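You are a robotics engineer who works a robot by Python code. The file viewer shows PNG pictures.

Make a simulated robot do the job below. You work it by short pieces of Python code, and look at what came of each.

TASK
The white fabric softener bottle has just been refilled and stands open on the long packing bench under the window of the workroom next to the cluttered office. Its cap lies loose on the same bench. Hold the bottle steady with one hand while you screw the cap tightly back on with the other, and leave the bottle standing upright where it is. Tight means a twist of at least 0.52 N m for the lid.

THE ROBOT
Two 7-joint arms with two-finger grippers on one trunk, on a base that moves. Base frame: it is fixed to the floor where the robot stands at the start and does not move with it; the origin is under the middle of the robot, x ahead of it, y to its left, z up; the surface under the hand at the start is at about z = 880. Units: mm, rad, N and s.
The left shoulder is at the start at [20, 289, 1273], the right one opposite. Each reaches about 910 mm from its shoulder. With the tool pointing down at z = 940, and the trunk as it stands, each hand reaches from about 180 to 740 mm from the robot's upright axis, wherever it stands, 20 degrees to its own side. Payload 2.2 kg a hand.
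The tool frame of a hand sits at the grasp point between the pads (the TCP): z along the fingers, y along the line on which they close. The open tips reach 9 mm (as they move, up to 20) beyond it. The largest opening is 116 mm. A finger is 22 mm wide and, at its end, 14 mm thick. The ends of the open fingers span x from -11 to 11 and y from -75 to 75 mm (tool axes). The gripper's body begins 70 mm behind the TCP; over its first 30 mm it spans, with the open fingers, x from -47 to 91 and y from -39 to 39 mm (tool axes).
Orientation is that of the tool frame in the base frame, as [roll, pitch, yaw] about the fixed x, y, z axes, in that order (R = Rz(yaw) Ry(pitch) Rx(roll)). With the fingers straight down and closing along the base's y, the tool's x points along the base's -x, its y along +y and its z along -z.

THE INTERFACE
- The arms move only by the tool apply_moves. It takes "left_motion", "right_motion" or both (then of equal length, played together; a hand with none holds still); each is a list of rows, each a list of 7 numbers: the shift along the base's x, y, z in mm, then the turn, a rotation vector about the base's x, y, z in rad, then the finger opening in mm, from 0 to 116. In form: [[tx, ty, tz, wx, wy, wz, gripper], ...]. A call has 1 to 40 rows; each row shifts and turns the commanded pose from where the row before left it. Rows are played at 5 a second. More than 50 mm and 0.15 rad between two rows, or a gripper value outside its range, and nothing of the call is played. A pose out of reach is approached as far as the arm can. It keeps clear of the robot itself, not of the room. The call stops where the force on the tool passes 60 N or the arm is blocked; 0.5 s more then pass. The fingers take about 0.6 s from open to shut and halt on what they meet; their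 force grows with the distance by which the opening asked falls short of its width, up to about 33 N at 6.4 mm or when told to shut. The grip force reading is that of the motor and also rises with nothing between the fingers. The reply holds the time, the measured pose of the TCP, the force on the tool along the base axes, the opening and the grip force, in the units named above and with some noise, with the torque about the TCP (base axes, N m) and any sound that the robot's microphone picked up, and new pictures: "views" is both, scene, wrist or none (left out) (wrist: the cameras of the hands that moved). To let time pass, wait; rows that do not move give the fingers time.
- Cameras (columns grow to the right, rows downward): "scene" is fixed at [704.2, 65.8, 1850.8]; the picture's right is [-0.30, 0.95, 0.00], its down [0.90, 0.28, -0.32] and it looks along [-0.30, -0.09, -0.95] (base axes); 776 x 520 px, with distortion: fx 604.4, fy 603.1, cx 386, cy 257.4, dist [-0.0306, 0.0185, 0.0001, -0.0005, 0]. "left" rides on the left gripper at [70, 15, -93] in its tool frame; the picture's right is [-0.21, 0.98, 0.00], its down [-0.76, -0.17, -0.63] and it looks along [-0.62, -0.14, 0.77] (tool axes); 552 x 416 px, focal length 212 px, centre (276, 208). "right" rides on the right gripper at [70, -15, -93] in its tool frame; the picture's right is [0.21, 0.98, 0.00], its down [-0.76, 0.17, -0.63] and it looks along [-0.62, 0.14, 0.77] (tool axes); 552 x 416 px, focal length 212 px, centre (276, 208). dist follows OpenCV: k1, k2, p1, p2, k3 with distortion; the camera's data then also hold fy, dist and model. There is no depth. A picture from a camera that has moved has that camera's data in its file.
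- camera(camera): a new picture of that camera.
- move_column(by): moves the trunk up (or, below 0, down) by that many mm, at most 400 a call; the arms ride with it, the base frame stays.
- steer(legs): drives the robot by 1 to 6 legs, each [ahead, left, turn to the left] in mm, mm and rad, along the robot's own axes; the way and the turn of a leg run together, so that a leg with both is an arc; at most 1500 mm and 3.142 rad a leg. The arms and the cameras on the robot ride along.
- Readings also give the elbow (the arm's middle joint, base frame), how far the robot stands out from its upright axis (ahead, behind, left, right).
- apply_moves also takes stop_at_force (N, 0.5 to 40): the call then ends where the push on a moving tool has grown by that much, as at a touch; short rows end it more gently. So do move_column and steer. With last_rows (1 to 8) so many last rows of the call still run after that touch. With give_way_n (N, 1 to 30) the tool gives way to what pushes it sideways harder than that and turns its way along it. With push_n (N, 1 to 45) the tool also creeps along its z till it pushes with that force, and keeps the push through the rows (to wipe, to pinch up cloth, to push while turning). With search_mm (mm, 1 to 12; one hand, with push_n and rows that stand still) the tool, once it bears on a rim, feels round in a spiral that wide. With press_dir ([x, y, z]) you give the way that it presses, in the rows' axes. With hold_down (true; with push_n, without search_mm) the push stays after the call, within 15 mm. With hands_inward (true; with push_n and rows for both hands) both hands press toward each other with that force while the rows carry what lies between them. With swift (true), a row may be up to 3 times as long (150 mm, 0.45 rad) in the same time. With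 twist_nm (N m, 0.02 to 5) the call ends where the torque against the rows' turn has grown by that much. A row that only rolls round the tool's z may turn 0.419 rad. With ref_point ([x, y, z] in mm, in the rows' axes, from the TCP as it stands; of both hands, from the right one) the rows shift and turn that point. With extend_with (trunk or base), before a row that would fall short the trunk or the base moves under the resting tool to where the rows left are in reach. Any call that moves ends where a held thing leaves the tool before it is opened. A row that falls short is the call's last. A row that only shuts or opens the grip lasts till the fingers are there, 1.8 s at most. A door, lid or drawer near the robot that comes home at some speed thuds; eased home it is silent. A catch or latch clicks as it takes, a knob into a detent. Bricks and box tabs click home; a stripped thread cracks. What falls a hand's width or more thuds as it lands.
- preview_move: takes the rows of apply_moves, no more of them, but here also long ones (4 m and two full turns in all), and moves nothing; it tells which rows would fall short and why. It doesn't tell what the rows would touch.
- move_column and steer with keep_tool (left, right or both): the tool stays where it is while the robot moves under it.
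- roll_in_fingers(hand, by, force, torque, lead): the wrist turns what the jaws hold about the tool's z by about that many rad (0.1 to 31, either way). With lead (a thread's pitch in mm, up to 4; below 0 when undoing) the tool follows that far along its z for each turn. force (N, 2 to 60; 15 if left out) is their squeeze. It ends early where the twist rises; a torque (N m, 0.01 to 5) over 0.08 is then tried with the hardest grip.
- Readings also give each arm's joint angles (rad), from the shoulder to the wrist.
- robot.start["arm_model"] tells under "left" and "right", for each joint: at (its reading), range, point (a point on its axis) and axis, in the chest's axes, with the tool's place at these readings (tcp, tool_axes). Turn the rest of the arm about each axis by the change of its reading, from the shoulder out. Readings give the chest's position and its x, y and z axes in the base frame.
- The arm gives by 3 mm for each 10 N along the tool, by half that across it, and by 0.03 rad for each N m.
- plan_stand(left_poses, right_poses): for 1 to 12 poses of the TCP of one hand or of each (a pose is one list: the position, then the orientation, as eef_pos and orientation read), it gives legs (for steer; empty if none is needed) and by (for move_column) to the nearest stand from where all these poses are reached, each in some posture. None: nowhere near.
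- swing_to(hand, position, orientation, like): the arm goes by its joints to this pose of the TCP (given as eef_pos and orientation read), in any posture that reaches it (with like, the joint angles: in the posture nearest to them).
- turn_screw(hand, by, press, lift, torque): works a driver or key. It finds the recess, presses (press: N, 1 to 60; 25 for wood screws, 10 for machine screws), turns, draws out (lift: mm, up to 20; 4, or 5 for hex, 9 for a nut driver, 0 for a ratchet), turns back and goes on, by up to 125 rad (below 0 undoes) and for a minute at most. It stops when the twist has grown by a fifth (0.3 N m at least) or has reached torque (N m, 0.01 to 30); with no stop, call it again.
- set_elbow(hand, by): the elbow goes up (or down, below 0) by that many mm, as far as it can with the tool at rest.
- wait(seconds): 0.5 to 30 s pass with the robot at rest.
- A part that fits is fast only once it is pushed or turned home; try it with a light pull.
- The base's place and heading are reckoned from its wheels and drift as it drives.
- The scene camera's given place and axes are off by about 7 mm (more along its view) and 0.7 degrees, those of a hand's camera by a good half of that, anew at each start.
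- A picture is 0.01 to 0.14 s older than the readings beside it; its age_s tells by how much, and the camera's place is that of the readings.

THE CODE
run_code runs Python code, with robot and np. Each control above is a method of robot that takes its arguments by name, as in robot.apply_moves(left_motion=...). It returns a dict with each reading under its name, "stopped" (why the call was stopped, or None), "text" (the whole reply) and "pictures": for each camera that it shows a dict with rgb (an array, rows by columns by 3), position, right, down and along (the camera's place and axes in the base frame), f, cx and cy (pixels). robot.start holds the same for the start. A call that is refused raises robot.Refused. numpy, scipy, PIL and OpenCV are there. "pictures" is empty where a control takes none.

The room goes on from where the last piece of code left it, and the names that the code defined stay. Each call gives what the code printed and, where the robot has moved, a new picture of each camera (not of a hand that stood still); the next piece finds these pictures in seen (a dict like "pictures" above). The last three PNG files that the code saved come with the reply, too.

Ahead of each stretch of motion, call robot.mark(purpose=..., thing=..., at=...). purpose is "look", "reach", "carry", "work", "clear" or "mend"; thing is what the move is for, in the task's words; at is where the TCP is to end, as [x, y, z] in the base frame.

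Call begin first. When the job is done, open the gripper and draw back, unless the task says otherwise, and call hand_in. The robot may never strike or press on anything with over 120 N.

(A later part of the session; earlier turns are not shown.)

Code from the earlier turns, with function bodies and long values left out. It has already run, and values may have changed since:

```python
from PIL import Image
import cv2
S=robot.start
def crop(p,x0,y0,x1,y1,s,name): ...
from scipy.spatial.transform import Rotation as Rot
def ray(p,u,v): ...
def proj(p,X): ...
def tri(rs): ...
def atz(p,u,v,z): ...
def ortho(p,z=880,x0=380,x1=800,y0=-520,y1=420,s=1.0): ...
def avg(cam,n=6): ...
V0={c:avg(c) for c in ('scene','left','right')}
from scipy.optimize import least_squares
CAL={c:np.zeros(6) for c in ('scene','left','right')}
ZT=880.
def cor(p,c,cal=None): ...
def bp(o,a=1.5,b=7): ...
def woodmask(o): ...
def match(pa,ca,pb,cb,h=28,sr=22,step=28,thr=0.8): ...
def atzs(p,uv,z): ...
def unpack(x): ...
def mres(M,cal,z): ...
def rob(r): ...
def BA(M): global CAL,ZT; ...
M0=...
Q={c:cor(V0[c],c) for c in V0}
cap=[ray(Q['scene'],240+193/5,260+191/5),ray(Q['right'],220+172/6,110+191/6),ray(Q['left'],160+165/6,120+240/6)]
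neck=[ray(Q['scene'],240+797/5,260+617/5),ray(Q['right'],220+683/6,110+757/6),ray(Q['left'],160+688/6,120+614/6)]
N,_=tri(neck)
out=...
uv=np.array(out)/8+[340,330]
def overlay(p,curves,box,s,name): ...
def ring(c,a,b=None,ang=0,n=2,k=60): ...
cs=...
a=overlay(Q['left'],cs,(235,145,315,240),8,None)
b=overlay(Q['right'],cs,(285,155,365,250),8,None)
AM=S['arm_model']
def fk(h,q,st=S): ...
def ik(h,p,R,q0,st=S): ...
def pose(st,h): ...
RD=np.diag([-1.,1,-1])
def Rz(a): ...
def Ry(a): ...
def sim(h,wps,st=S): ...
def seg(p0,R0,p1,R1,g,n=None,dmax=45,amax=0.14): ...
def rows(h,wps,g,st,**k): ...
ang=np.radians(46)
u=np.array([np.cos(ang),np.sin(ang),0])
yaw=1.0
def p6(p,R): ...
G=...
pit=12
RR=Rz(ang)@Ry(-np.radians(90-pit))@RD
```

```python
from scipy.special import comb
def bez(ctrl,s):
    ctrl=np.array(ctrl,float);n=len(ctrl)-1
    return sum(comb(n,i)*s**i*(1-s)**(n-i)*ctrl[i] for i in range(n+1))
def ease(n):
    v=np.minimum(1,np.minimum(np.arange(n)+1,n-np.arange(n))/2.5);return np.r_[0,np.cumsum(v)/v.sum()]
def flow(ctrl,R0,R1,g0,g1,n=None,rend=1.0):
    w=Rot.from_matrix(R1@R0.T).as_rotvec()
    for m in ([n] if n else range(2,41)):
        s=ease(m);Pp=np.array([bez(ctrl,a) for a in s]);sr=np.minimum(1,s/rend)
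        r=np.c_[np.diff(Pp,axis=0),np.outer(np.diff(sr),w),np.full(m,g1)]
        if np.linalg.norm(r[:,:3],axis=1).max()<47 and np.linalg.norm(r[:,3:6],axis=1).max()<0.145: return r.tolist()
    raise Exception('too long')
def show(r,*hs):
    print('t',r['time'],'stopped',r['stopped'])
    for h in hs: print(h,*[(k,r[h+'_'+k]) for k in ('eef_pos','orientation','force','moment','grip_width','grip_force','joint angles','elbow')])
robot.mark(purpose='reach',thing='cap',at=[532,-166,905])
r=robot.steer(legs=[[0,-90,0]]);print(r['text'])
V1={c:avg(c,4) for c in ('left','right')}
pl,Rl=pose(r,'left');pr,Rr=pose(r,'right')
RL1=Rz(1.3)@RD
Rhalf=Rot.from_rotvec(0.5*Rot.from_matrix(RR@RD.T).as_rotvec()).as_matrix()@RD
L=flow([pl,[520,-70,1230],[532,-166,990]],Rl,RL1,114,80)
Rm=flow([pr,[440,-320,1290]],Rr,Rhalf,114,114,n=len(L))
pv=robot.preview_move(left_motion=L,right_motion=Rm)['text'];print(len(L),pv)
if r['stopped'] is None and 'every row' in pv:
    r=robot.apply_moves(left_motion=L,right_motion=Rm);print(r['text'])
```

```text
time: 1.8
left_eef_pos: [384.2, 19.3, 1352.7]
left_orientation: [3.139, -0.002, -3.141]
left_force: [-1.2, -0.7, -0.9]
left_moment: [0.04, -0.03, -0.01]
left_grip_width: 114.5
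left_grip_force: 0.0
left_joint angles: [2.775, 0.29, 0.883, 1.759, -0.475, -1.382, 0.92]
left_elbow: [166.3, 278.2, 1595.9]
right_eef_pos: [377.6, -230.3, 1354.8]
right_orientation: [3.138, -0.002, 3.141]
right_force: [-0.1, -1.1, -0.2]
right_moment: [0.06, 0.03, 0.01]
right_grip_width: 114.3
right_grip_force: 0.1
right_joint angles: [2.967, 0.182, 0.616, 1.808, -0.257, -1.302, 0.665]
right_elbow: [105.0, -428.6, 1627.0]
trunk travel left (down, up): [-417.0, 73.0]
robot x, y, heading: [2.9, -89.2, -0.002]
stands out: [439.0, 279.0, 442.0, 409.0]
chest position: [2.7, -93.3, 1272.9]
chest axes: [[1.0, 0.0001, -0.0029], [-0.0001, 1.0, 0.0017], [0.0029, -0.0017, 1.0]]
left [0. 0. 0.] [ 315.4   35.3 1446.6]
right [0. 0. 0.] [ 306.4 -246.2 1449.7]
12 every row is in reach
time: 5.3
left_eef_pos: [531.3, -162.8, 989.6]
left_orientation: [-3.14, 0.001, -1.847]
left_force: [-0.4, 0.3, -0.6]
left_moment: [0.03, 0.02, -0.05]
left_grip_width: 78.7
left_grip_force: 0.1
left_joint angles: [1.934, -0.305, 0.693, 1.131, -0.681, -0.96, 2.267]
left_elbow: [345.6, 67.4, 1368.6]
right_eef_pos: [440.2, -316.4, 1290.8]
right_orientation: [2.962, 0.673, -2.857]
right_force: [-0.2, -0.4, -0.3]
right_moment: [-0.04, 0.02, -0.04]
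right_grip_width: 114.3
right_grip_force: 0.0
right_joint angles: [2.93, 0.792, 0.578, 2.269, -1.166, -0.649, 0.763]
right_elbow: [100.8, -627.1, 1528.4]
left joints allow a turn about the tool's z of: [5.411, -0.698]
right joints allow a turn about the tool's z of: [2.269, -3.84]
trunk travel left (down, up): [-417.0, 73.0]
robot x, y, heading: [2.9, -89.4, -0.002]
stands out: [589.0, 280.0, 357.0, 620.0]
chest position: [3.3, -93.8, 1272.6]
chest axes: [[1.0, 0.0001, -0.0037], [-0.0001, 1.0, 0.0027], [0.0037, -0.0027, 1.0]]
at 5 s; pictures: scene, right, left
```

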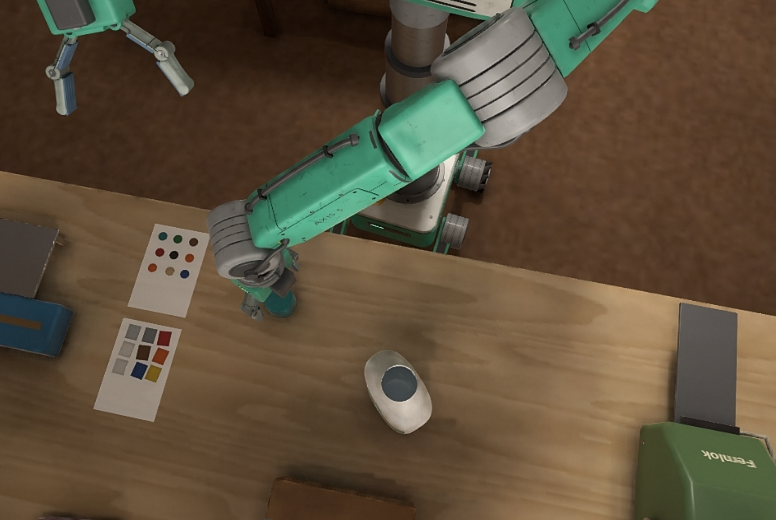

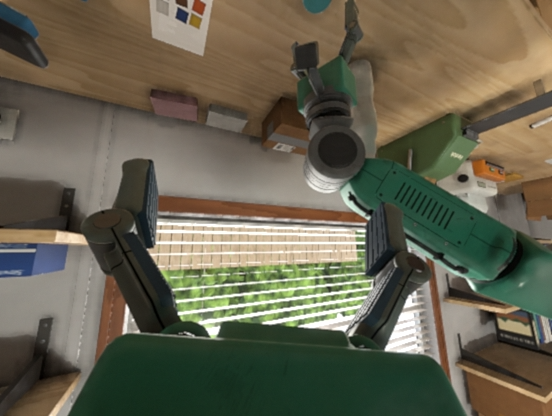

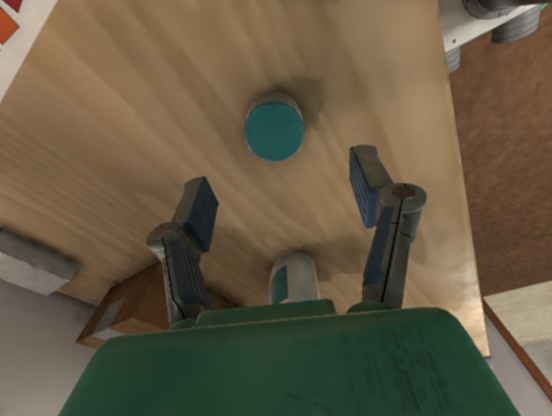

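```python
r2=r
V2={c:avg(c,5) for c in ('left',)}
for c in V0: V0[c]['old']=True
CAL['drift']=np.zeros(3)
_cor=cor
def cor(p,c,cal=None):
    q=_cor(p,c,cal)
    if p.get('old') or c=='scene':
        d=(cal or CAL)['drift'];R=Rz(d[2])
        q['position']=R@q['position']+[d[0],d[1],0]
        for k in ('right','down','along'): q[k]=R@q[k]
    return q
def unpack(x):
    sc=[1,1,1,.001,.001,.001]
    return {'scene':x[0:6]*sc,'left':x[6:12]*sc,'right':x[12:18]*sc,'drift':x[19:22]*[1,1,.001]},880+x[18]
PRI=np.array([4,4,7,7,7,7]+[2.5,2.5,3.5,5,5,5]*2+[4.,3,3,4])
def BA(M):
    global CAL,ZT,XB
    f=lambda x: np.r_[rob(mres(M,*unpack(x))),x/PRI]
    s=least_squares(f,np.zeros(22));XB=s.x
    CAL,ZT=unpack(s.x); sd=np.sqrt(np.diag(np.linalg.inv(s.jac.T@s.jac)))
    print('n',[len(m['ua']) for m in M],'med',np.median(np.abs(s.fun)));print(s.x[:18].reshape(3,6),ZT,s.x[19:]);print(sd)
for it in range(2):
    sr=14 if it==0 else 6
    M1=[match(V0['scene'],'scene',V1['left'],'left',sr=sr),match(V0['scene'],'scene',V1['right'],'right',sr=sr),match(V1['left'],'left',V1['right'],'right',sr=sr),
        match(V0['scene'],'scene',V2['left'],'left',sr=sr,step=20),match(V1['left'],'left',V2['left'],'left',sr=sr,step=20)]
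    BA(M0+M1)
from scipy.ndimage import map_coordinates
def edges(q,c,rad,feat,rng=3,k=72,sel=None):
    # edge points near the projected ring; feat is high inside
    uv=proj(q,ring(c,rad,k=k));t=np.roll(uv,-1,0)-np.roll(uv,1,0);n=np.c_[t[:,1],-t[:,0]];n/=np.linalg.norm(n,axis=1)[:,None]
    n*=np.sign(((uv-uv.mean(0))*n).sum(1))[:,None]
    F=feat(q['rgb'].astype(float));s=np.arange(-rng,rng+.01,.1);o=[];w=[]
    for a,b in zip(uv,n):
        pts=a+s[:,None]*b-0.5;v=map_coordinates(F,[pts[:,1],pts[:,0]],order=3);g=-np.gradient(v,.1);i=g.argmax();o.append(a+s[i]*b);w.append(g[i])
    return np.array(o),np.array(w)
teal=lambda f:(f[...,1]+f[...,2])/2-f[...,0]
def fitring(obs,c,rad,fixz=None):
    def f(x):
        return np.concatenate([(np.linalg.norm(atzs(q,e,x[2])[:,:2]-x[:2],axis=1)-x[3])*q['f']/np.linalg.norm(q['position']-x[:3]) for q,e in obs]+[[0 if fixz is None else 100*(x[2]-fixz)]])
    s=least_squares(f,[c[0],c[1],fixz or c[2],rad],loss='soft_l1',f_scale=.3);return s.x,np.median(np.abs(s.fun))
qs=[cor(V0['scene'],'scene'),cor(V1['left'],'left'),cor(V1['right'],'right'),cor(V0['left'],'left'),cor(V2['left'],'left')]
x=np.r_[atz(qs[-1],274,131,915),24]
for it in range(3):
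    obs=[(q,edges(q,x[:3],x[3],teal)[0]) for q in qs];x,e=fitring(obs,x[:3],x[3]);print(x,e)
print([fitring([o],x[:3],x[3],x[2])[0] for o in obs])
CP=x
overlay(qs[-1],[ring(x[:3],x[3]),ring([x[0],x[1],ZT],x[3])],(225,75,325,175),9,'a.png');
```

```text
left [0. 0. 0.] [ 499.1 -224.8 1083.4]
n [228, 219, 224, 206, 194, 194, 58, 48] med 0.6077023343577419
[[  3.14  -1.77 -12.4  -12.59  -0.48 -10.28]
 [  0.05   1.69  -1.64 -12.92   0.33  -2.99]
 [  7.68   0.56  -2.46  -8.33   2.53   2.78]] 884.0696322647881 [-2.64 -2.55 -2.33]
[0.95 1.32 1.74 1.15 1.25 2.53 0.71 1.16 1.41 0.43 1.73 2.07 0.91 1.21
 1.48 0.6  1.73 2.08 1.8  0.25 0.12 0.15]
n [228, 219, 224, 219, 212, 207, 58, 51] med 0.5896384344235432
[[  2.55  -1.4  -12.67 -12.19   0.19 -10.16]
 [  0.04   1.96  -1.93 -12.96   0.45  -2.7 ]
 [  8.     0.68  -2.57  -8.5    2.17   2.88]] 884.4802274214945 [-2.61 -2.58 -2.32]
[0.93 1.29 1.73 1.12 1.24 2.55 0.72 1.16 1.41 0.41 1.74 2.09 0.92 1.22
 1.47 0.59 1.74 2.1  1.8  0.25 0.11 0.15]
[ 530.88 -168.81  917.38   23.93] 0.25919103915474184
[ 530.9  -168.72  917.54   23.91] 0.25413256218678004
[ 530.89 -168.72  917.56   23.92] 0.25096475395000606
[array([ 530.73, -168.5 ,  917.56,   24.17]), array([ 530.32, -168.95,  917.56,   23.25]), array([ 534.09, -167.9 ,  917.56,   23.76]), array([ 530.72, -168.52,  917.56,   23.28]), array([ 530.86, -168.84,  917.56,   23.99])]
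at 5 s; pictures: a.png
```

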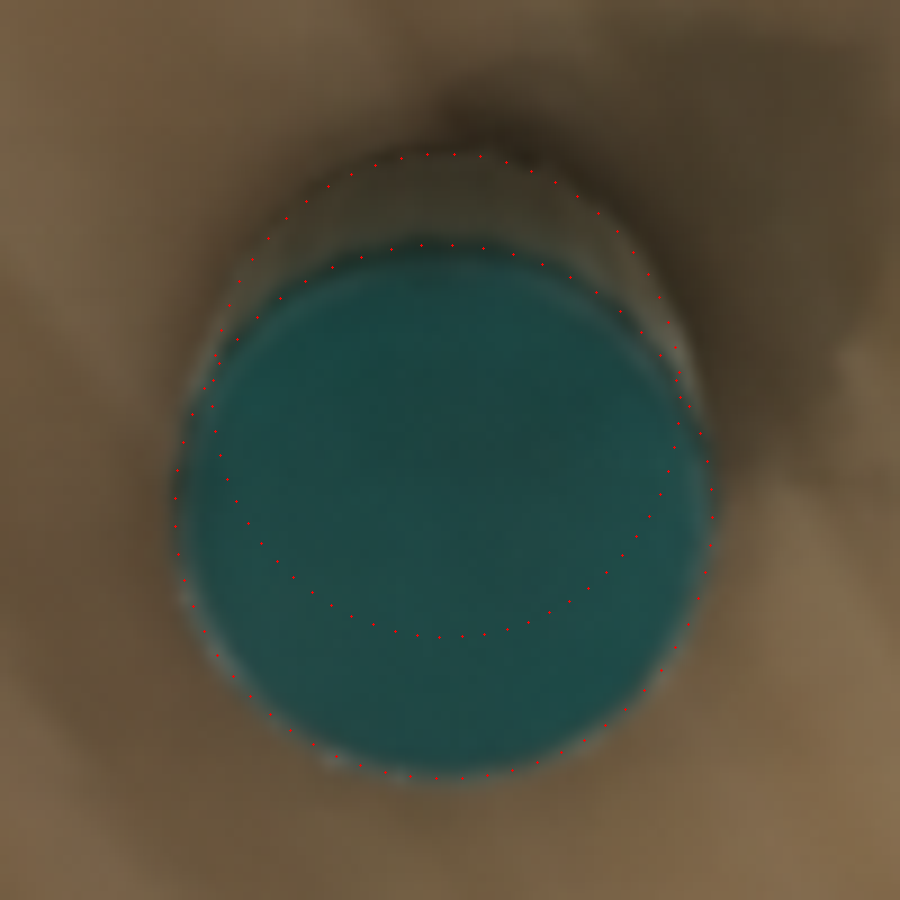

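```python
def toolpts(st,h,pts):
    p,R=pose(st,h);return np.array(pts,float)@R.T+p
def fing(w,zt,hx=11):
    o=[]
    for sy in (-1,1):
        o+=[[x,sy*w/2,zt] for x in np.linspace(-hx,hx,12)]
        for sx in (-1,1): o+=[[sx*hx,sy*w/2,z] for z in np.linspace(zt-40,zt,21)]
    return o
q=cor(V2['left'],'left');c=[toolpts(r2,'left',fing(78.7,16))]
def bright(q,g=2.0):
    q=dict(q);q['rgb']=np.clip(q['rgb']*g,0,255).astype(np.uint8);return q
a=overlay(bright(q),c,(165,165,230,260),10,None);b=overlay(bright(q),c,(335,137,400,232),10,None)
Image.fromarray(np.hstack([a,b])).save('a.png')
q=_cor(V0['left'],'left');c=[toolpts(S,'left',fing(114.5,9))]
a=overlay(bright(q),c,(130,182,195,277),10,None);b=overlay(bright(q),c,(385,137,450,232),10,None)
Image.fromarray(np.hstack([a,b])).save('b.png')
for st,v in ((r2,V2),(S,V0)):
    p,R=pose(st,'left');print(R.T@(v['left']['position']-p),R.T@(_cor(v['left'],'left')['position']-p),1000*R.T@v['left']['along'])
```

```text
[ 68.34  13.92 -93.89] [ 68.03  13.89 -96.63] [-616.5  -134.37  775.83]
[ 69.27  16.35 -93.64] [ 68.97  16.32 -96.38] [-619.06 -134.03  773.76]
at 5 s; pictures: a.png, b.png
```

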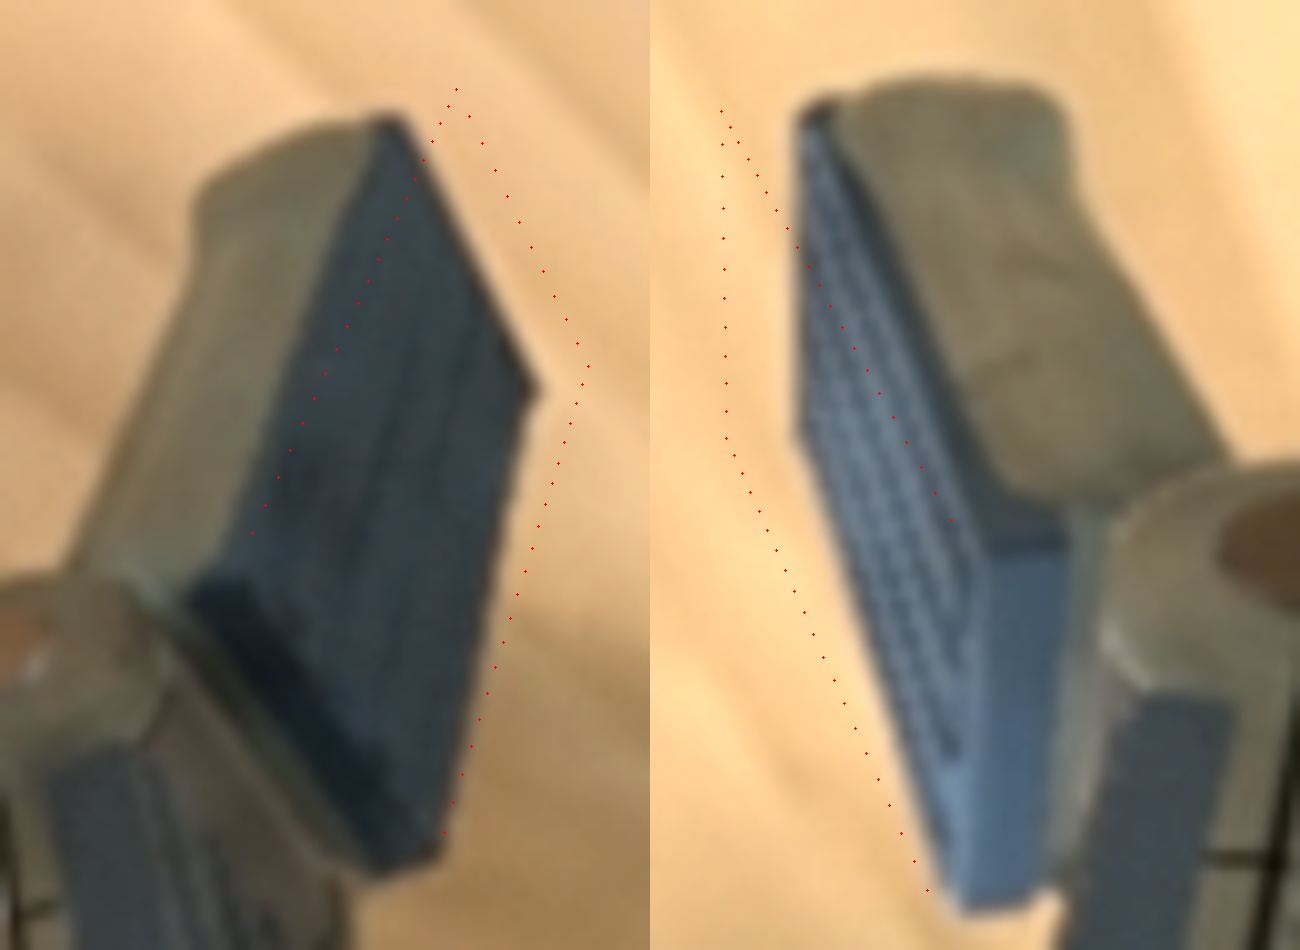

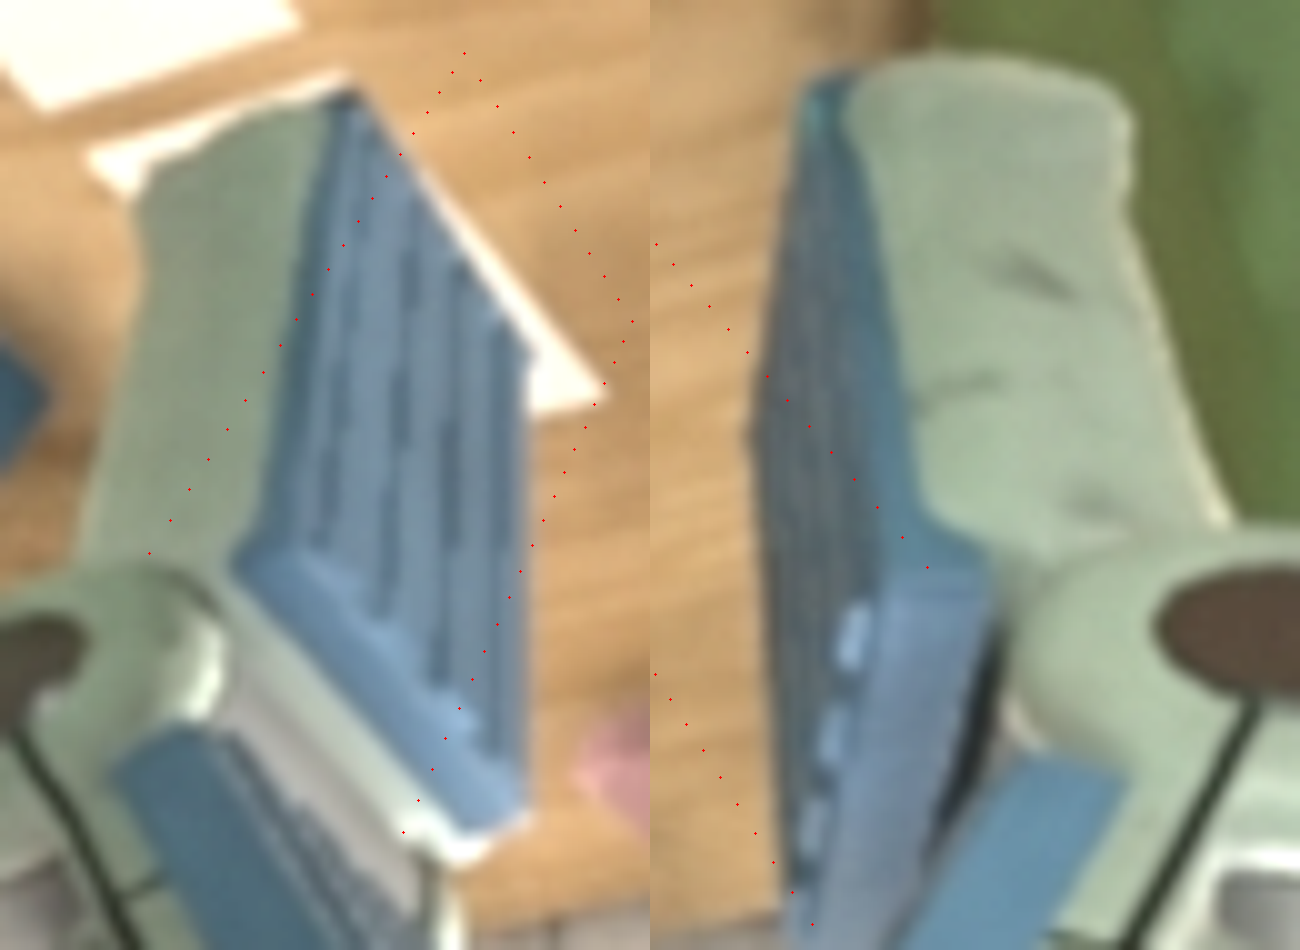

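```python
rc=robot.camera(camera='left');print(rc['text'],rc.keys())
# pad corners: (sy,sx,end)->px
FC={'w79':{(-1,1,0):(165+40.0,165+11.2),(-1,-1,0):(165+54.3,165+38.8),(-1,-1,1):(165+44.2,165+85.8),(-1,1,1):(165+24.2,165+57.5),
           (1,1,0):(335+14.8,137+10.8),(1,-1,0):(335+14.6,137+43.5),(1,-1,1):(335+30.5,137+91.5),(1,1,1):(335+34.0,137+56.0)},
    'w114':{(-1,1,0):(130+35.3,182+8.6),(-1,-1,0):(130+53.5,182+35.0),(-1,-1,1):(130+52.8,182+81.5),(-1,1,1):(130+28.8,182+54.2),
           (1,1,0):(385+15.5,137+7.8),(1,-1,0):(385+9.6,137+42.0),(1,-1,1):(385+13.3,137+95.5),(1,1,1):(385+24.0,137+57.5)}}
p=V0['left'];Rn=np.array([[-0.2095,0.9778,0.0],[0,0,0],[-0.62,-0.135,0.773]]);al=np.array([-0.6178*0.9778/0.9778,-0.1342,0.7748]);al/=np.linalg.norm(al)
rt=np.cross([0,0,1],al);rt/=-np.linalg.norm(rt);dn=np.cross(al,rt);print(rt,dn,al)
TC=dict(position=np.array([70,15.2,-93.]),right=rt,down=dn,along=al,f=212.,cx=276.,cy=208.)
def fres(cal,y):
    q=_cor(TC,'left',cal);r=[]
    for i,k in enumerate(FC):
        for (sy,sx,e),px in FC[k].items():
            r+=list((proj(q,[sx*(11+y[8]),sy*y[4*i+2*e],y[4*i+2*e+1]])[0]-px)/0.5)
    return np.r_[r,y[8]/0.3,(y[5]-9)/1.5]
y0=np.array([42,15,40,-22,62,9,55,-28,0.])
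s=least_squares(lambda x:np.r_[fres({'left':x[:6]*[1,1,1,.001,.001,.001]},x[6:]),x[:6]/[3,3,4,8,8,8]],np.r_[np.zeros(6),y0])
print(s.x,np.std(s.fun),_cor(TC,'left',{'left':s.x[:6]*[1,1,1,.001,.001,.001]})['position'])
def BA2(M,extra=None):
    global CAL,ZT
    vs=[]
    for m in M:
        for a,b in (('pa','ca'),('pb','cb')):
            if m[b]!='scene' and not any(m[a] is v for v in vs): vs.append(m[a])
    def f(x):
        for i,v in enumerate(vs): v['e']=x[31+6*i:37+6*i]*[1,1,1,.001,.001,.001]
        cal,z=unpack(x)
        return np.r_[0.5*rob(mres(M,cal,z)),x[:22]/PRI,fres(cal,x[22:31]),x[31:]/np.tile([.7,.7,.7,1.5,1.5,1.5],len(vs))]
    s=least_squares(f,np.r_[np.zeros(22),y0,np.zeros(6*len(vs))]);f(s.x)
    CAL,ZT=unpack(s.x);sd=np.sqrt(np.diag(np.linalg.inv(s.jac.T@s.jac)))
    print('med',np.median(np.abs(mres(M,CAL,ZT))));print(s.x[:18].reshape(3,6),ZT,s.x[19:31]);print(s.x[31:].reshape(-1,6));print(sd[:22])
_cor1=cor
def cor(p,c,cal=None):
    q=_cor1(p,c,cal)
    if 'e' in p: q=_cor(q,'e',{'e':p['e']})
    return q
BA2(M0+M1)
qs=[cor(V0['scene'],'scene'),cor(V1['left'],'left'),cor(V1['right'],'right'),cor(V0['left'],'left'),cor(V2['left'],'left')]
x=CP
for it in range(2):
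    obs=[(q,edges(q,x[:3],x[3],teal)[0]) for q in qs];x,e=fitring(obs,x[:3],x[3]);print(x,e)
print([fitring([o],x[:3],x[3],x[2])[0] for o in obs]);CP=x
print(_cor(TC,'left')['position'])
```

```text
taken dict_keys(['stopped', 'text', 'taken', 'pictures'])
[-0.21  0.98 -0.  ] [-0.76 -0.16 -0.63] [-0.62 -0.13  0.77]
[ -1.53   1.96  -1.05 -18.23   2.28   3.67  43.28  16.78  40.08 -24.28
  67.     9.42  53.08 -29.76  -0.09] 0.8513331456764731 [ 69.49  13.52 -95.05]
med 0.3142772977048245
[[ -1.06  -0.27 -11.09 -10.58   3.63  -6.88]
 [ -1.15   2.11  -0.49 -11.8   -0.75   1.43]
 [  5.63  -0.99  -1.86  -6.4    3.23   5.77]] 883.0040190813792 [ -0.14  -3.2   -1.34  43.44  18.01  40.1  -23.48  67.19  10.51  53.08
 -28.99  -0.12]
[[-0.03 -0.19  0.32  0.81 -0.31 -1.01]
 [-0.08  0.12 -0.32 -1.48  0.74  1.4 ]
 [ 0.54  0.46  0.35 -1.15  0.95 -1.54]
 [ 0.52 -0.2   0.25  0.91 -0.44 -0.88]
 [ 0.15 -0.62 -0.69  0.09 -1.03  0.2 ]]
[1.54 2.03 2.07 1.83 1.58 1.66 0.2  0.77 1.46 1.18 1.43 1.06 0.89 1.07
 1.68 1.35 1.65 1.56 1.54 0.81 1.02 1.3 ]
[ 531.85 -169.44  916.35   23.91] 0.21566325768723757
[ 531.86 -169.44  916.31   23.94] 0.2103116673434924
[array([ 532.  , -169.4 ,  916.31,   24.16]), array([ 531.45, -169.63,  916.31,   23.28]), array([ 531.45, -169.76,  916.31,   23.63]), array([ 531.82, -169.61,  916.31,   23.24]), array([ 531.9 , -169.4 ,  916.31,   24.02])]
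[ 68.95  13.8  -94.71]
at 5 s; pictures: none, as the robot has not moved
```

```python
def tcp_from_cam(q):
    t=_cor(TC,'left');R=np.c_[q['right'],q['down'],q['along']]@np.c_[t['right'],t['down'],t['along']].T
    return q['position']-R@t['position'],R
pt,Rt=tcp_from_cam(cor(V2['left'],'left'));print(pt,1000*Rt[:,2])
d=np.array([CP[0],CP[1],ZT+25])-pt;print(d)
robot.mark(purpose='reach',thing='cap',at=[float(a) for a in pose(r2,'left')[0]+d])
L=flow([np.zeros(3),d],RD,RD,80,80,n=6)
r=robot.apply_moves(left_motion=L,views='wrist');show(r,'left');r3=r
V3={'left':avg('left',4)}
def toolview(p):
    q=_cor(TC,'left');q['rgb']=p['rgb'];return q
def capintool(p,c=[0,0,-8.]):
    q=toolview(p);x=np.array(c,float)
    for it in range(4):
        e,w=edges(q,x,24,teal,rng=6 if it<2 else 3);e=e[w>np.percentile(w,35)]
        s=least_squares(lambda x:np.linalg.norm(atzs(q,e,x[2])[:,:2]-x[:2],axis=1)-24,x,loss='soft_l1',f_scale=.2);x=s.x
    return x,np.median(np.abs(s.fun))
x,e=capintool(V3['left']);print(x,e)
overlay(bright(toolview(V3['left']),1.6),[ring([0,0,-8.3],24),ring([0,0,25],24)],(200,130,360,290),6,'a.png');
```

```text
[ 532.49 -162.51  990.5 ] [    1.37    -1.16 -1000.  ]
[ -0.63  -6.93 -82.5 ]
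t 6.9 stopped None
left ('eef_pos', [529.5, -170.5, 907.1]) ('orientation', [3.141, 0.001, -1.847]) ('force', [0.1, -0.5, -0.4]) ('moment', [0.0, 0.0, -0.01]) ('grip_width', 78.7) ('grip_force', 0.1) ('joint angles', [1.709, -0.316, 0.719, 1.011, -0.873, -0.941, 2.327]) ('elbow', [359.7, 66.2, 1299.9])
left [0. 0. 0.] [ 497.6 -232.1  999.4]
[-0.17 -0.64 -8.99] 0.13561464596195094
at 7 s; pictures: scene, left, a.png
```

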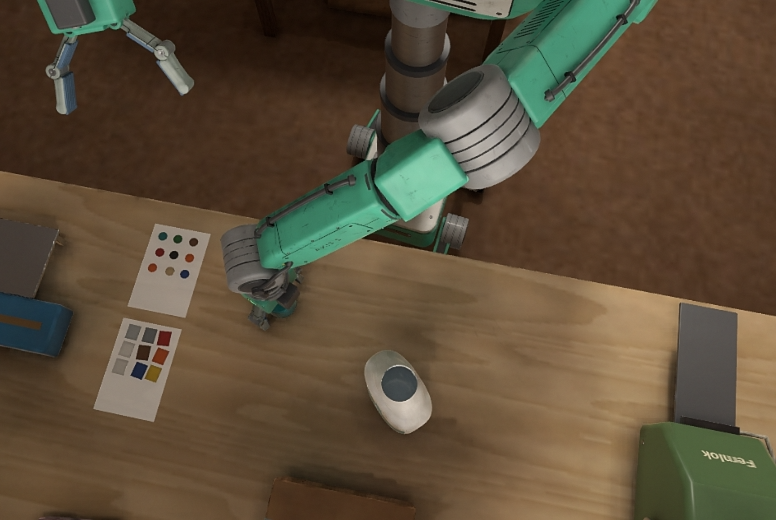

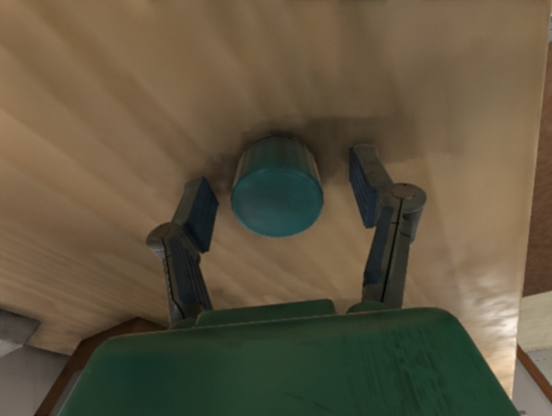

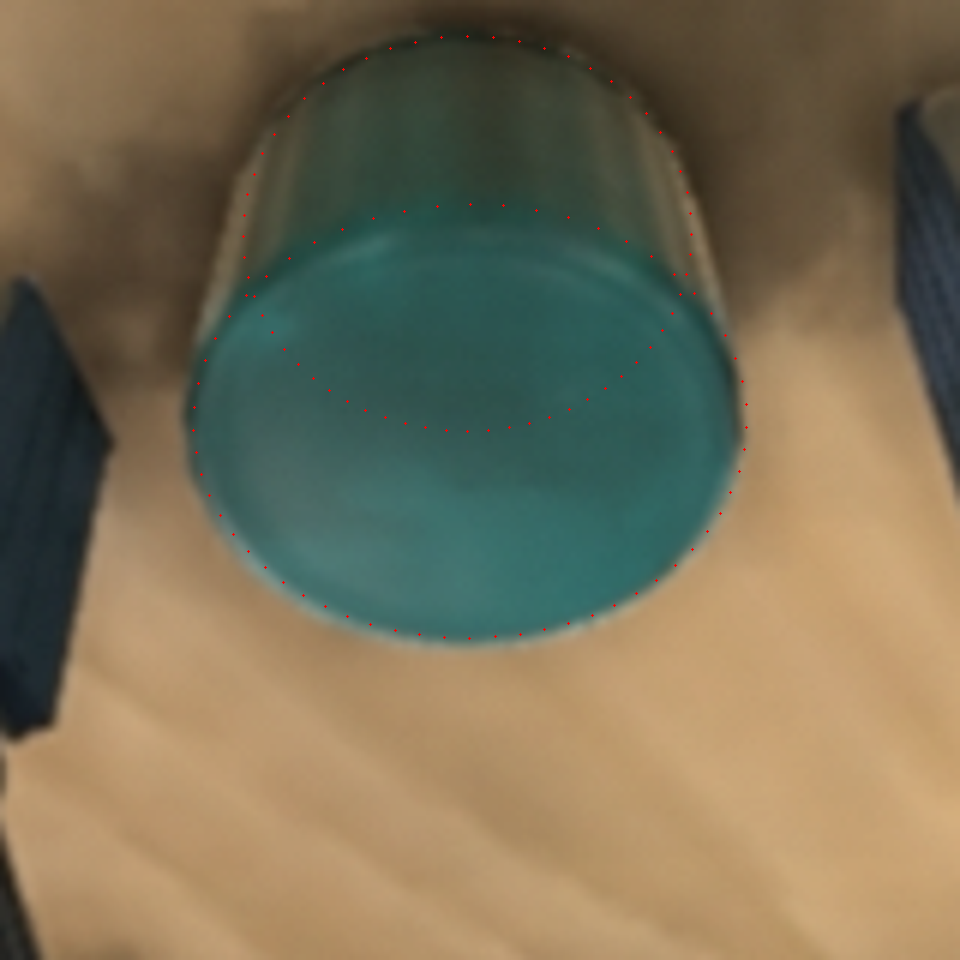

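```python
r=robot.apply_moves(left_motion=[[0,0,0,0,0,0,36]]);show(r,'left');r4=r
V4={'left':avg('left',4)};print(capintool(V4['left']))
dark=lambda f:f[...,2]-f[...,0]*1.3
qs=[cor(V0['scene'],'scene'),cor(V1['left'],'left'),cor(V1['right'],'right'),cor(V0['left'],'left'),cor(V0['right'],'right')]
x=np.r_[tri([ray(qs[0],240+797/5,260+617/5),ray(qs[4],220+683/6,110+757/6),ray(qs[3],160+688/6,120+614/6)])[0],22];print(x)
for it in range(2):
    obs=[(q,edges(q,x[:3],x[3],dark,rng=1.5)[0]) for q in qs];x,e=fitring(obs,x[:3],x[3]);print(x,e)
NP=x
G=np.array([NP[0],NP[1],1000])-7*u
pl,Rl=pose(r,'left');pr,Rr=pose(r,'right')
RL2=Rz(1.65)@RD
HOV=np.array([NP[0]-1.5,NP[1]-1,NP[2]+25+52])
L=flow([pl,pl+[0,0,170],[540,-140,1225],HOV],Rl,RL2,36,36,n=16)
Rm=flow([pr,[450,-260,1170],G-220*u+[0,0,25],G-115*u],Rr,RR,114,114,n=15)
dl=9
Rm=[[0,0,0,0,0,0,114]]*dl+Rm;L=L+[[0,0,0,0,0,0,36]]*(len(Rm)-len(L))
print(robot.preview_move(left_motion=L,right_motion=Rm)['text'])
def track(h,rows_,st):
    q=np.array(st[h+'_joint angles']);p,R=pose(st,h);o=[]
    for w in rows_:
        p=p+w[:3];R=Rot.from_rotvec(w[3:6]).as_matrix()@R;q,e=ik(h,p,R,q,st);pts=fk(h,q,st)[2]
        o.append((p,q,e,np.vstack([np.linspace(p,pts[5],8),np.linspace(pts[5],pts[3],10)])))
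    return o
for a,b in zip(track('left',L,r),track('right',Rm,r)):
    print(a[0].round(),b[0].round(),b[1],round(b[2]),round(np.linalg.norm(a[3][:,None]-b[3],axis=2).min()),round(np.linalg.norm(a[0][:2]-NP[:2])))
print(a[1])
```

```text
t 7.8 stopped None
left ('eef_pos', [529.3, -170.6, 906.9]) ('orientation', [3.138, 0.003, -1.843]) ('force', [0.2, -0.1, 0.4]) ('moment', [0.0, -0.02, -0.01]) ('grip_width', 47.2) ('grip_force', 32.8) ('joint angles', [1.709, -0.319, 0.717, 1.005, -0.867, -0.946, 2.33]) ('elbow', [356.6, 63.7, 1296.3])
left [0. 0. 0.] [ 496.3 -232.7  998.8]
(array([  0.73,   0.45, -10.38]), np.float64(0.17589544227878662))
[ 624.33   56.78 1119.2    22.  ]
[ 625.02   56.93 1119.01   21.37] 0.3242885948721608
[ 625.04   56.92 1118.97   21.34] 0.3288900857988202
every row is in reach
[ 529. -171.  921.] [ 439. -316. 1292.] [ 2.92  0.78  0.57  2.27 -1.18 -0.64  0.77] 0 235 247
[ 530. -170.  949.] [ 439. -316. 1292.] [ 2.92  0.78  0.57  2.27 -1.18 -0.64  0.77] 0 219 246
[ 530. -168.  983.] [ 439. -316. 1292.] [ 2.92  0.78  0.57  2.27 -1.18 -0.64  0.77] 0 202 244
[ 532. -165. 1015.] [ 439. -316. 1292.] [ 2.92  0.78  0.57  2.27 -1.18 -0.64  0.77] 0 191 240
[ 534. -159. 1046.] [ 439. -316. 1292.] [ 2.92  0.78  0.57  2.27 -1.18 -0.64  0.77] 0 187 235
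[ 536. -152. 1075.] [ 439. -316. 1292.] [ 2.92  0.78  0.57  2.27 -1.18 -0.64  0.77] 0 191 227
[ 540. -143. 1102.] [ 439. -316. 1292.] [ 2.92  0.78  0.57  2.27 -1.18 -0.64  0.77] 0 201 217
[ 545. -131. 1126.] [ 439. -316. 1292.] [ 2.92  0.78  0.57  2.27 -1.18 -0.64  0.77] 0 214 204
[ 551. -116. 1147.] [ 439. -316. 1292.] [ 2.92  0.78  0.57  2.27 -1.18 -0.64  0.77] 0 229 188
[ 559.  -98. 1165.] [ 440. -311. 1281.] [ 2.91  0.77  0.55  2.29 -1.24 -0.58  0.82] 0 244 169
[ 567.  -77. 1180.] [ 442. -299. 1259.] [ 2.88  0.72  0.51  2.34 -1.43 -0.46  0.98] 0 255 145
[ 578.  -52. 1191.] [ 445. -281. 1231.] [ 2.73  0.76  0.59  2.38 -1.82 -0.47  1.28] 0 266 118
[ 590.  -23. 1197.] [ 449. -262. 1203.] [ 2.54  0.8   0.71  2.41 -2.14 -0.56  1.5 ] 0 278 87
[ 604.   10. 1200.] [ 453. -240. 1175.] [ 2.35  0.79  0.81  2.43 -2.39 -0.64  1.65] 0 294 51
[ 617.   40. 1198.] [ 458. -217. 1148.] [ 2.17  0.76  0.89  2.41 -2.61 -0.72  1.75] 0 306 19
[ 624.   56. 1196.] [ 463. -193. 1122.] [ 2.02  0.71  0.94  2.38 -2.79 -0.78  1.81] 0 305 2
[ 624.   56. 1196.] [ 470. -168. 1098.] [ 1.72  0.72  1.15  2.33 -2.86 -0.87  1.66] 0 289 2
[ 624.   56. 1196.] [ 478. -144. 1075.] [ 1.16  0.71  1.66  2.27 -2.86 -0.96  1.22] 0 275 2
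[ 624.   56. 1196.] [ 487. -119. 1054.] [ 0.62  0.51  2.17  2.19 -2.86 -1.    0.68] 0 264 2
[ 624.   56. 1196.] [ 497.  -96. 1036.] [ 0.36  0.27  2.42  2.1  -2.86 -0.97  0.28] 0 254 2
[ 624.   56. 1196.] [ 509.  -74. 1021.] [ 0.31  0.18  2.45  2.01 -2.86 -0.86  0.14] 0 246 2
[ 624.   56. 1196.] [ 522.  -53. 1010.] [ 0.33  0.16  2.42  1.91 -2.86 -0.74  0.11] 0 239 2
[ 624.   56. 1196.] [ 534.  -38. 1003.] [ 0.36  0.14  2.4   1.82 -2.84 -0.64  0.08] 0 233 2
[ 624.   56. 1196.] [ 540.  -31. 1000.] [ 0.38  0.13  2.39  1.78 -2.83 -0.59  0.06] 0 230 2
[ 2.15  0.15  0.78  1.09 -0.73 -1.34  2.25]
at 8 s; pictures: scene, left
```

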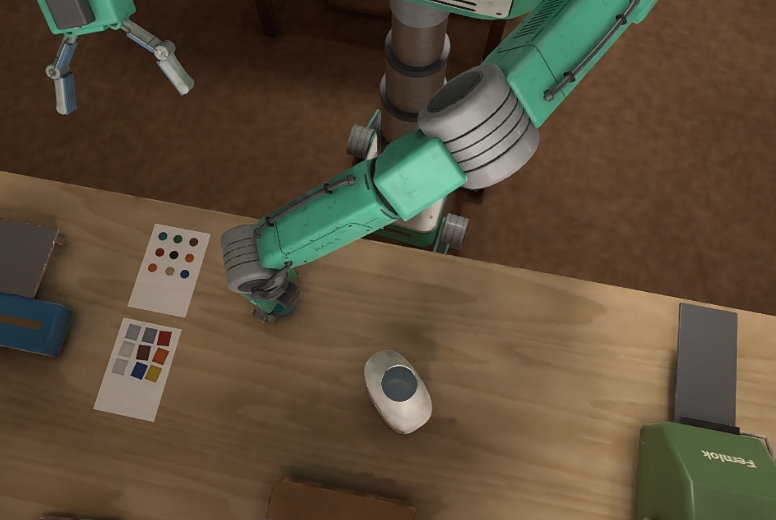

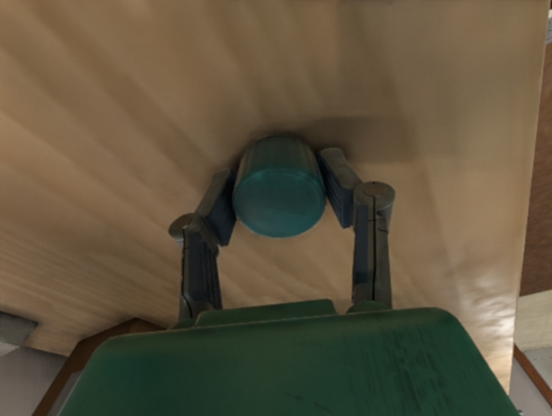

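```python
robot.mark(purpose='carry',thing='cap',at=[float(a) for a in HOV])
RL2=Rz(1.9)@RD
L=flow([pl,pl+[0,0,170],[545,-120,1225],HOV],Rl,RL2,36,36,n=16)
print(robot.preview_move(left_motion=L)['text'])
r=robot.apply_moves(left_motion=L);print(r['text']);r5=r
V5={'left':avg('left',5)}
PRE=G-130*u
q0=np.array(r['right_joint angles'])
for like in ([1.95,-0.15,0.3,1.85,-0.2,1.2,0],[1.9,0.15,0.6,1.85,0,1.2,-.3]):
    q1,e=ik('right',PRE,RR,np.array(like),r);q2,e2=ik('right',G,RR,q1,r);print(q1,e,q2,e2,fk('right',q1,r)[2][3])
    for s in np.linspace(0,1,9):
        p,R,pts=fk('right',q0+(q1-q0)*s,r)
        tips=[p+R@[0,y,10] for y in (-75,75)]
        print('  ',p.round(),R[:,2],[round(np.linalg.norm(t[:2]-NP[:2])) for t in tips],(p+R@[91,0,-90]).round())
```

```text
every row is in reach
time: 11.6
left_eef_pos: [623.8, 57.3, 1198.0]
left_orientation: [-3.136, 0.004, -1.242]
left_force: [0.1, -0.5, 0.1]
left_moment: [-0.02, -0.05, -0.02]
left_grip_width: 47.2
left_grip_force: 32.8
left_joint angles: [2.19, 0.126, 0.726, 1.098, -0.667, -1.328, 2.478]
left_elbow: [328.3, 222.1, 1467.2]
right_eef_pos: [439.0, -316.3, 1292.5]
right_orientation: [2.962, 0.673, -2.857]
right_force: [0.0, -0.6, 0.6]
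right_moment: [0.0, 0.01, -0.03]
right_grip_width: 114.3
right_grip_force: 0.0
right_joint angles: [2.936, 0.801, 0.574, 2.271, -1.166, -0.653, 0.757]
right_elbow: [98.3, -627.1, 1528.3]
left joints allow a turn about the tool's z of: [5.585, -1.047]
trunk travel left (down, up): [-417.0, 73.0]
robot x, y, heading: [2.9, -89.4, -0.002]
stands out: [678.0, 279.0, 393.0, 621.0]
chest position: [4.0, -93.6, 1271.5]
chest axes: [[1.0, 0.0002, -0.0039], [-0.0002, 1.0, 0.0014], [0.0039, -0.0014, 1.0]]
left [0. 0. 0.] [ 632.9  -14.2 1291.7]
[ 1.95 -0.32  0.29  1.84 -0.38  1.21 -0.11] 0.002795543604276108 [ 1.81 -0.4   0.33  1.34 -0.37  0.85 -0.05] 0.016749317158600674 [ 349.78 -258.79 1370.75]
   [ 435. -318. 1294.] [ 0.54  0.35 -0.77] [466, 371] [ 318. -369. 1306.]
   [ 461. -277. 1261.] [ 0.49  0.44 -0.75] [414, 328] [ 349. -339. 1272.]
   [ 488. -239. 1227.] [ 0.47  0.52 -0.71] [365, 286] [ 380. -308. 1232.]
   [ 513. -204. 1189.] [ 0.48  0.58 -0.66] [321, 246] [ 408. -277. 1185.]
   [ 535. -171. 1148.] [ 0.51  0.62 -0.6 ] [281, 210] [ 432. -246. 1133.]
   [ 550. -139. 1107.] [ 0.56  0.65 -0.52] [246, 179] [ 451. -216. 1079.]
   [ 555. -108. 1067.] [ 0.6   0.67 -0.43] [212, 154] [ 462. -185. 1026.]
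   [ 549.  -75. 1031.] [ 0.65  0.69 -0.33] [179, 142] [ 464. -153.  975.]
   [ 530.  -42. 1000.] [ 0.68  0.7  -0.21] [148, 148] [ 456. -119.  930.]
[ 1.85 -0.08  0.49  1.84 -0.46  1.1  -0.39] 0.010036295318939186 [ 1.73 -0.24  0.55  1.34 -0.43  0.78 -0.3 ] 0.016561364371226475 [ 376.02 -339.69 1344.19]
   [ 435. -318. 1294.] [ 0.54  0.35 -0.77] [466, 371] [ 318. -369. 1306.]
   [ 460. -275. 1265.] [ 0.49  0.46 -0.74] [410, 330] [ 350. -341. 1274.]
   [ 485. -235. 1234.] [ 0.46  0.55 -0.69] [357, 289] [ 382. -311. 1235.]
   [ 508. -197. 1199.] [ 0.46  0.63 -0.63] [308, 251] [ 411. -279. 1189.]
   [ 528. -160. 1162.] [ 0.47  0.69 -0.55] [265, 215] [ 435. -246. 1139.]
   [ 541. -127. 1122.] [ 0.51  0.72 -0.47] [227, 184] [ 453. -212. 1086.]
   [ 548.  -96. 1080.] [ 0.56  0.73 -0.38] [195, 160] [ 464. -180. 1032.]
   [ 544.  -67. 1039.] [ 0.62  0.73 -0.3 ] [168, 147] [ 465. -148.  979.]
   [ 530.  -42. 1000.] [ 0.68  0.7  -0.21] [148, 148] [ 456. -119.  930.]
at 12 s; pictures: scene, left
```

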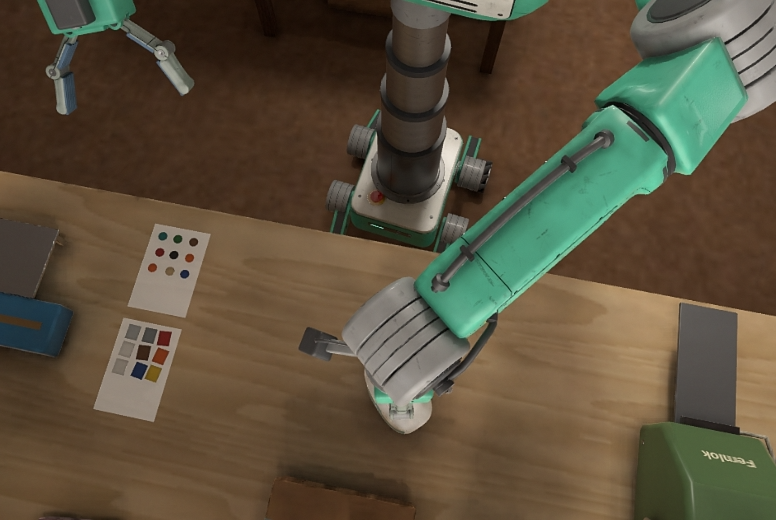

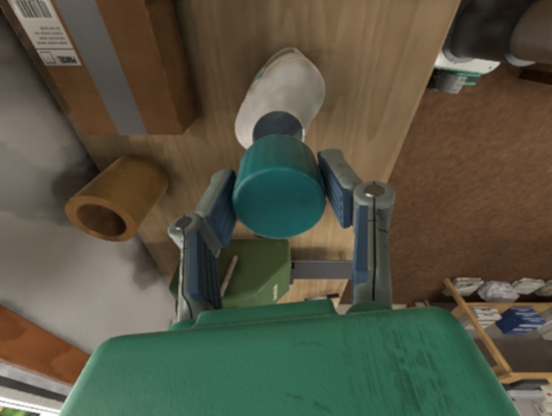

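```python
robot.mark(purpose='reach',thing='fabric softener bottle',at=[float(a) for a in G])
r=robot.swing_to(hand='right',position=p6(PRE,RR)[:3],orientation=p6(PRE,RR)[3:],like=[1.85,-0.08,0.49,1.84,-0.46,1.1,-0.39]);print(r['text']);r6=r
V6={c:avg(c,5) for c in ('left','right')}
cs=[ring(NP[:3],22),ring([NP[0],NP[1],890],54,31,ang,2.6),ring([NP[0],NP[1],980],48,28,ang,2.6),ring([NP[0],NP[1],1040],56,32,ang,2.6)]
overlay(bright(cor(V6['right'],'right'),1.4),cs,(130,0,430,340),3,'a.png')
overlay(bright(cor(V6['left'],'left'),1.4),cs,(215,35,345,165),8,'b.png');
```

```text
time: 14.4
left_eef_pos: [624.7, 58.4, 1198.7]
left_orientation: [-3.136, -0.004, -1.242]
left_force: [-0.4, -0.8, 0.0]
left_moment: [0.0, 0.01, -0.01]
left_grip_width: 47.2
left_grip_force: 32.8
left_joint angles: [2.197, 0.131, 0.728, 1.114, -0.667, -1.318, 2.484]
left_elbow: [328.6, 224.6, 1469.0]
right_eef_pos: [529.7, -40.4, 1000.7]
right_orientation: [-3.133, 1.366, -2.329]
right_force: [-0.3, -0.2, -0.8]
right_moment: [0.02, 0.01, -0.02]
right_grip_width: 114.3
right_grip_force: 0.1
right_joint angles: [1.857, -0.084, 0.48, 1.852, -0.463, 1.119, -0.386]
right_elbow: [373.2, -336.1, 1349.0]
trunk travel left (down, up): [-417.0, 73.0]
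robot x, y, heading: [2.9, -89.4, -0.002]
stands out: [677.0, 278.0, 398.0, 350.0]
chest position: [6.1, -91.0, 1273.0]
chest axes: [[1.0, 0.0001, -0.0051], [-0.0002, 1.0, -0.0007], [0.0051, 0.0007, 1.0]]
left [0. 0. 0.] [ 633.1  -11.1 1292.1]
right [0. 0. 0.] [ 467.5 -127.8  949.6]
at 14 s; pictures: scene, right, a.png, b.png
```

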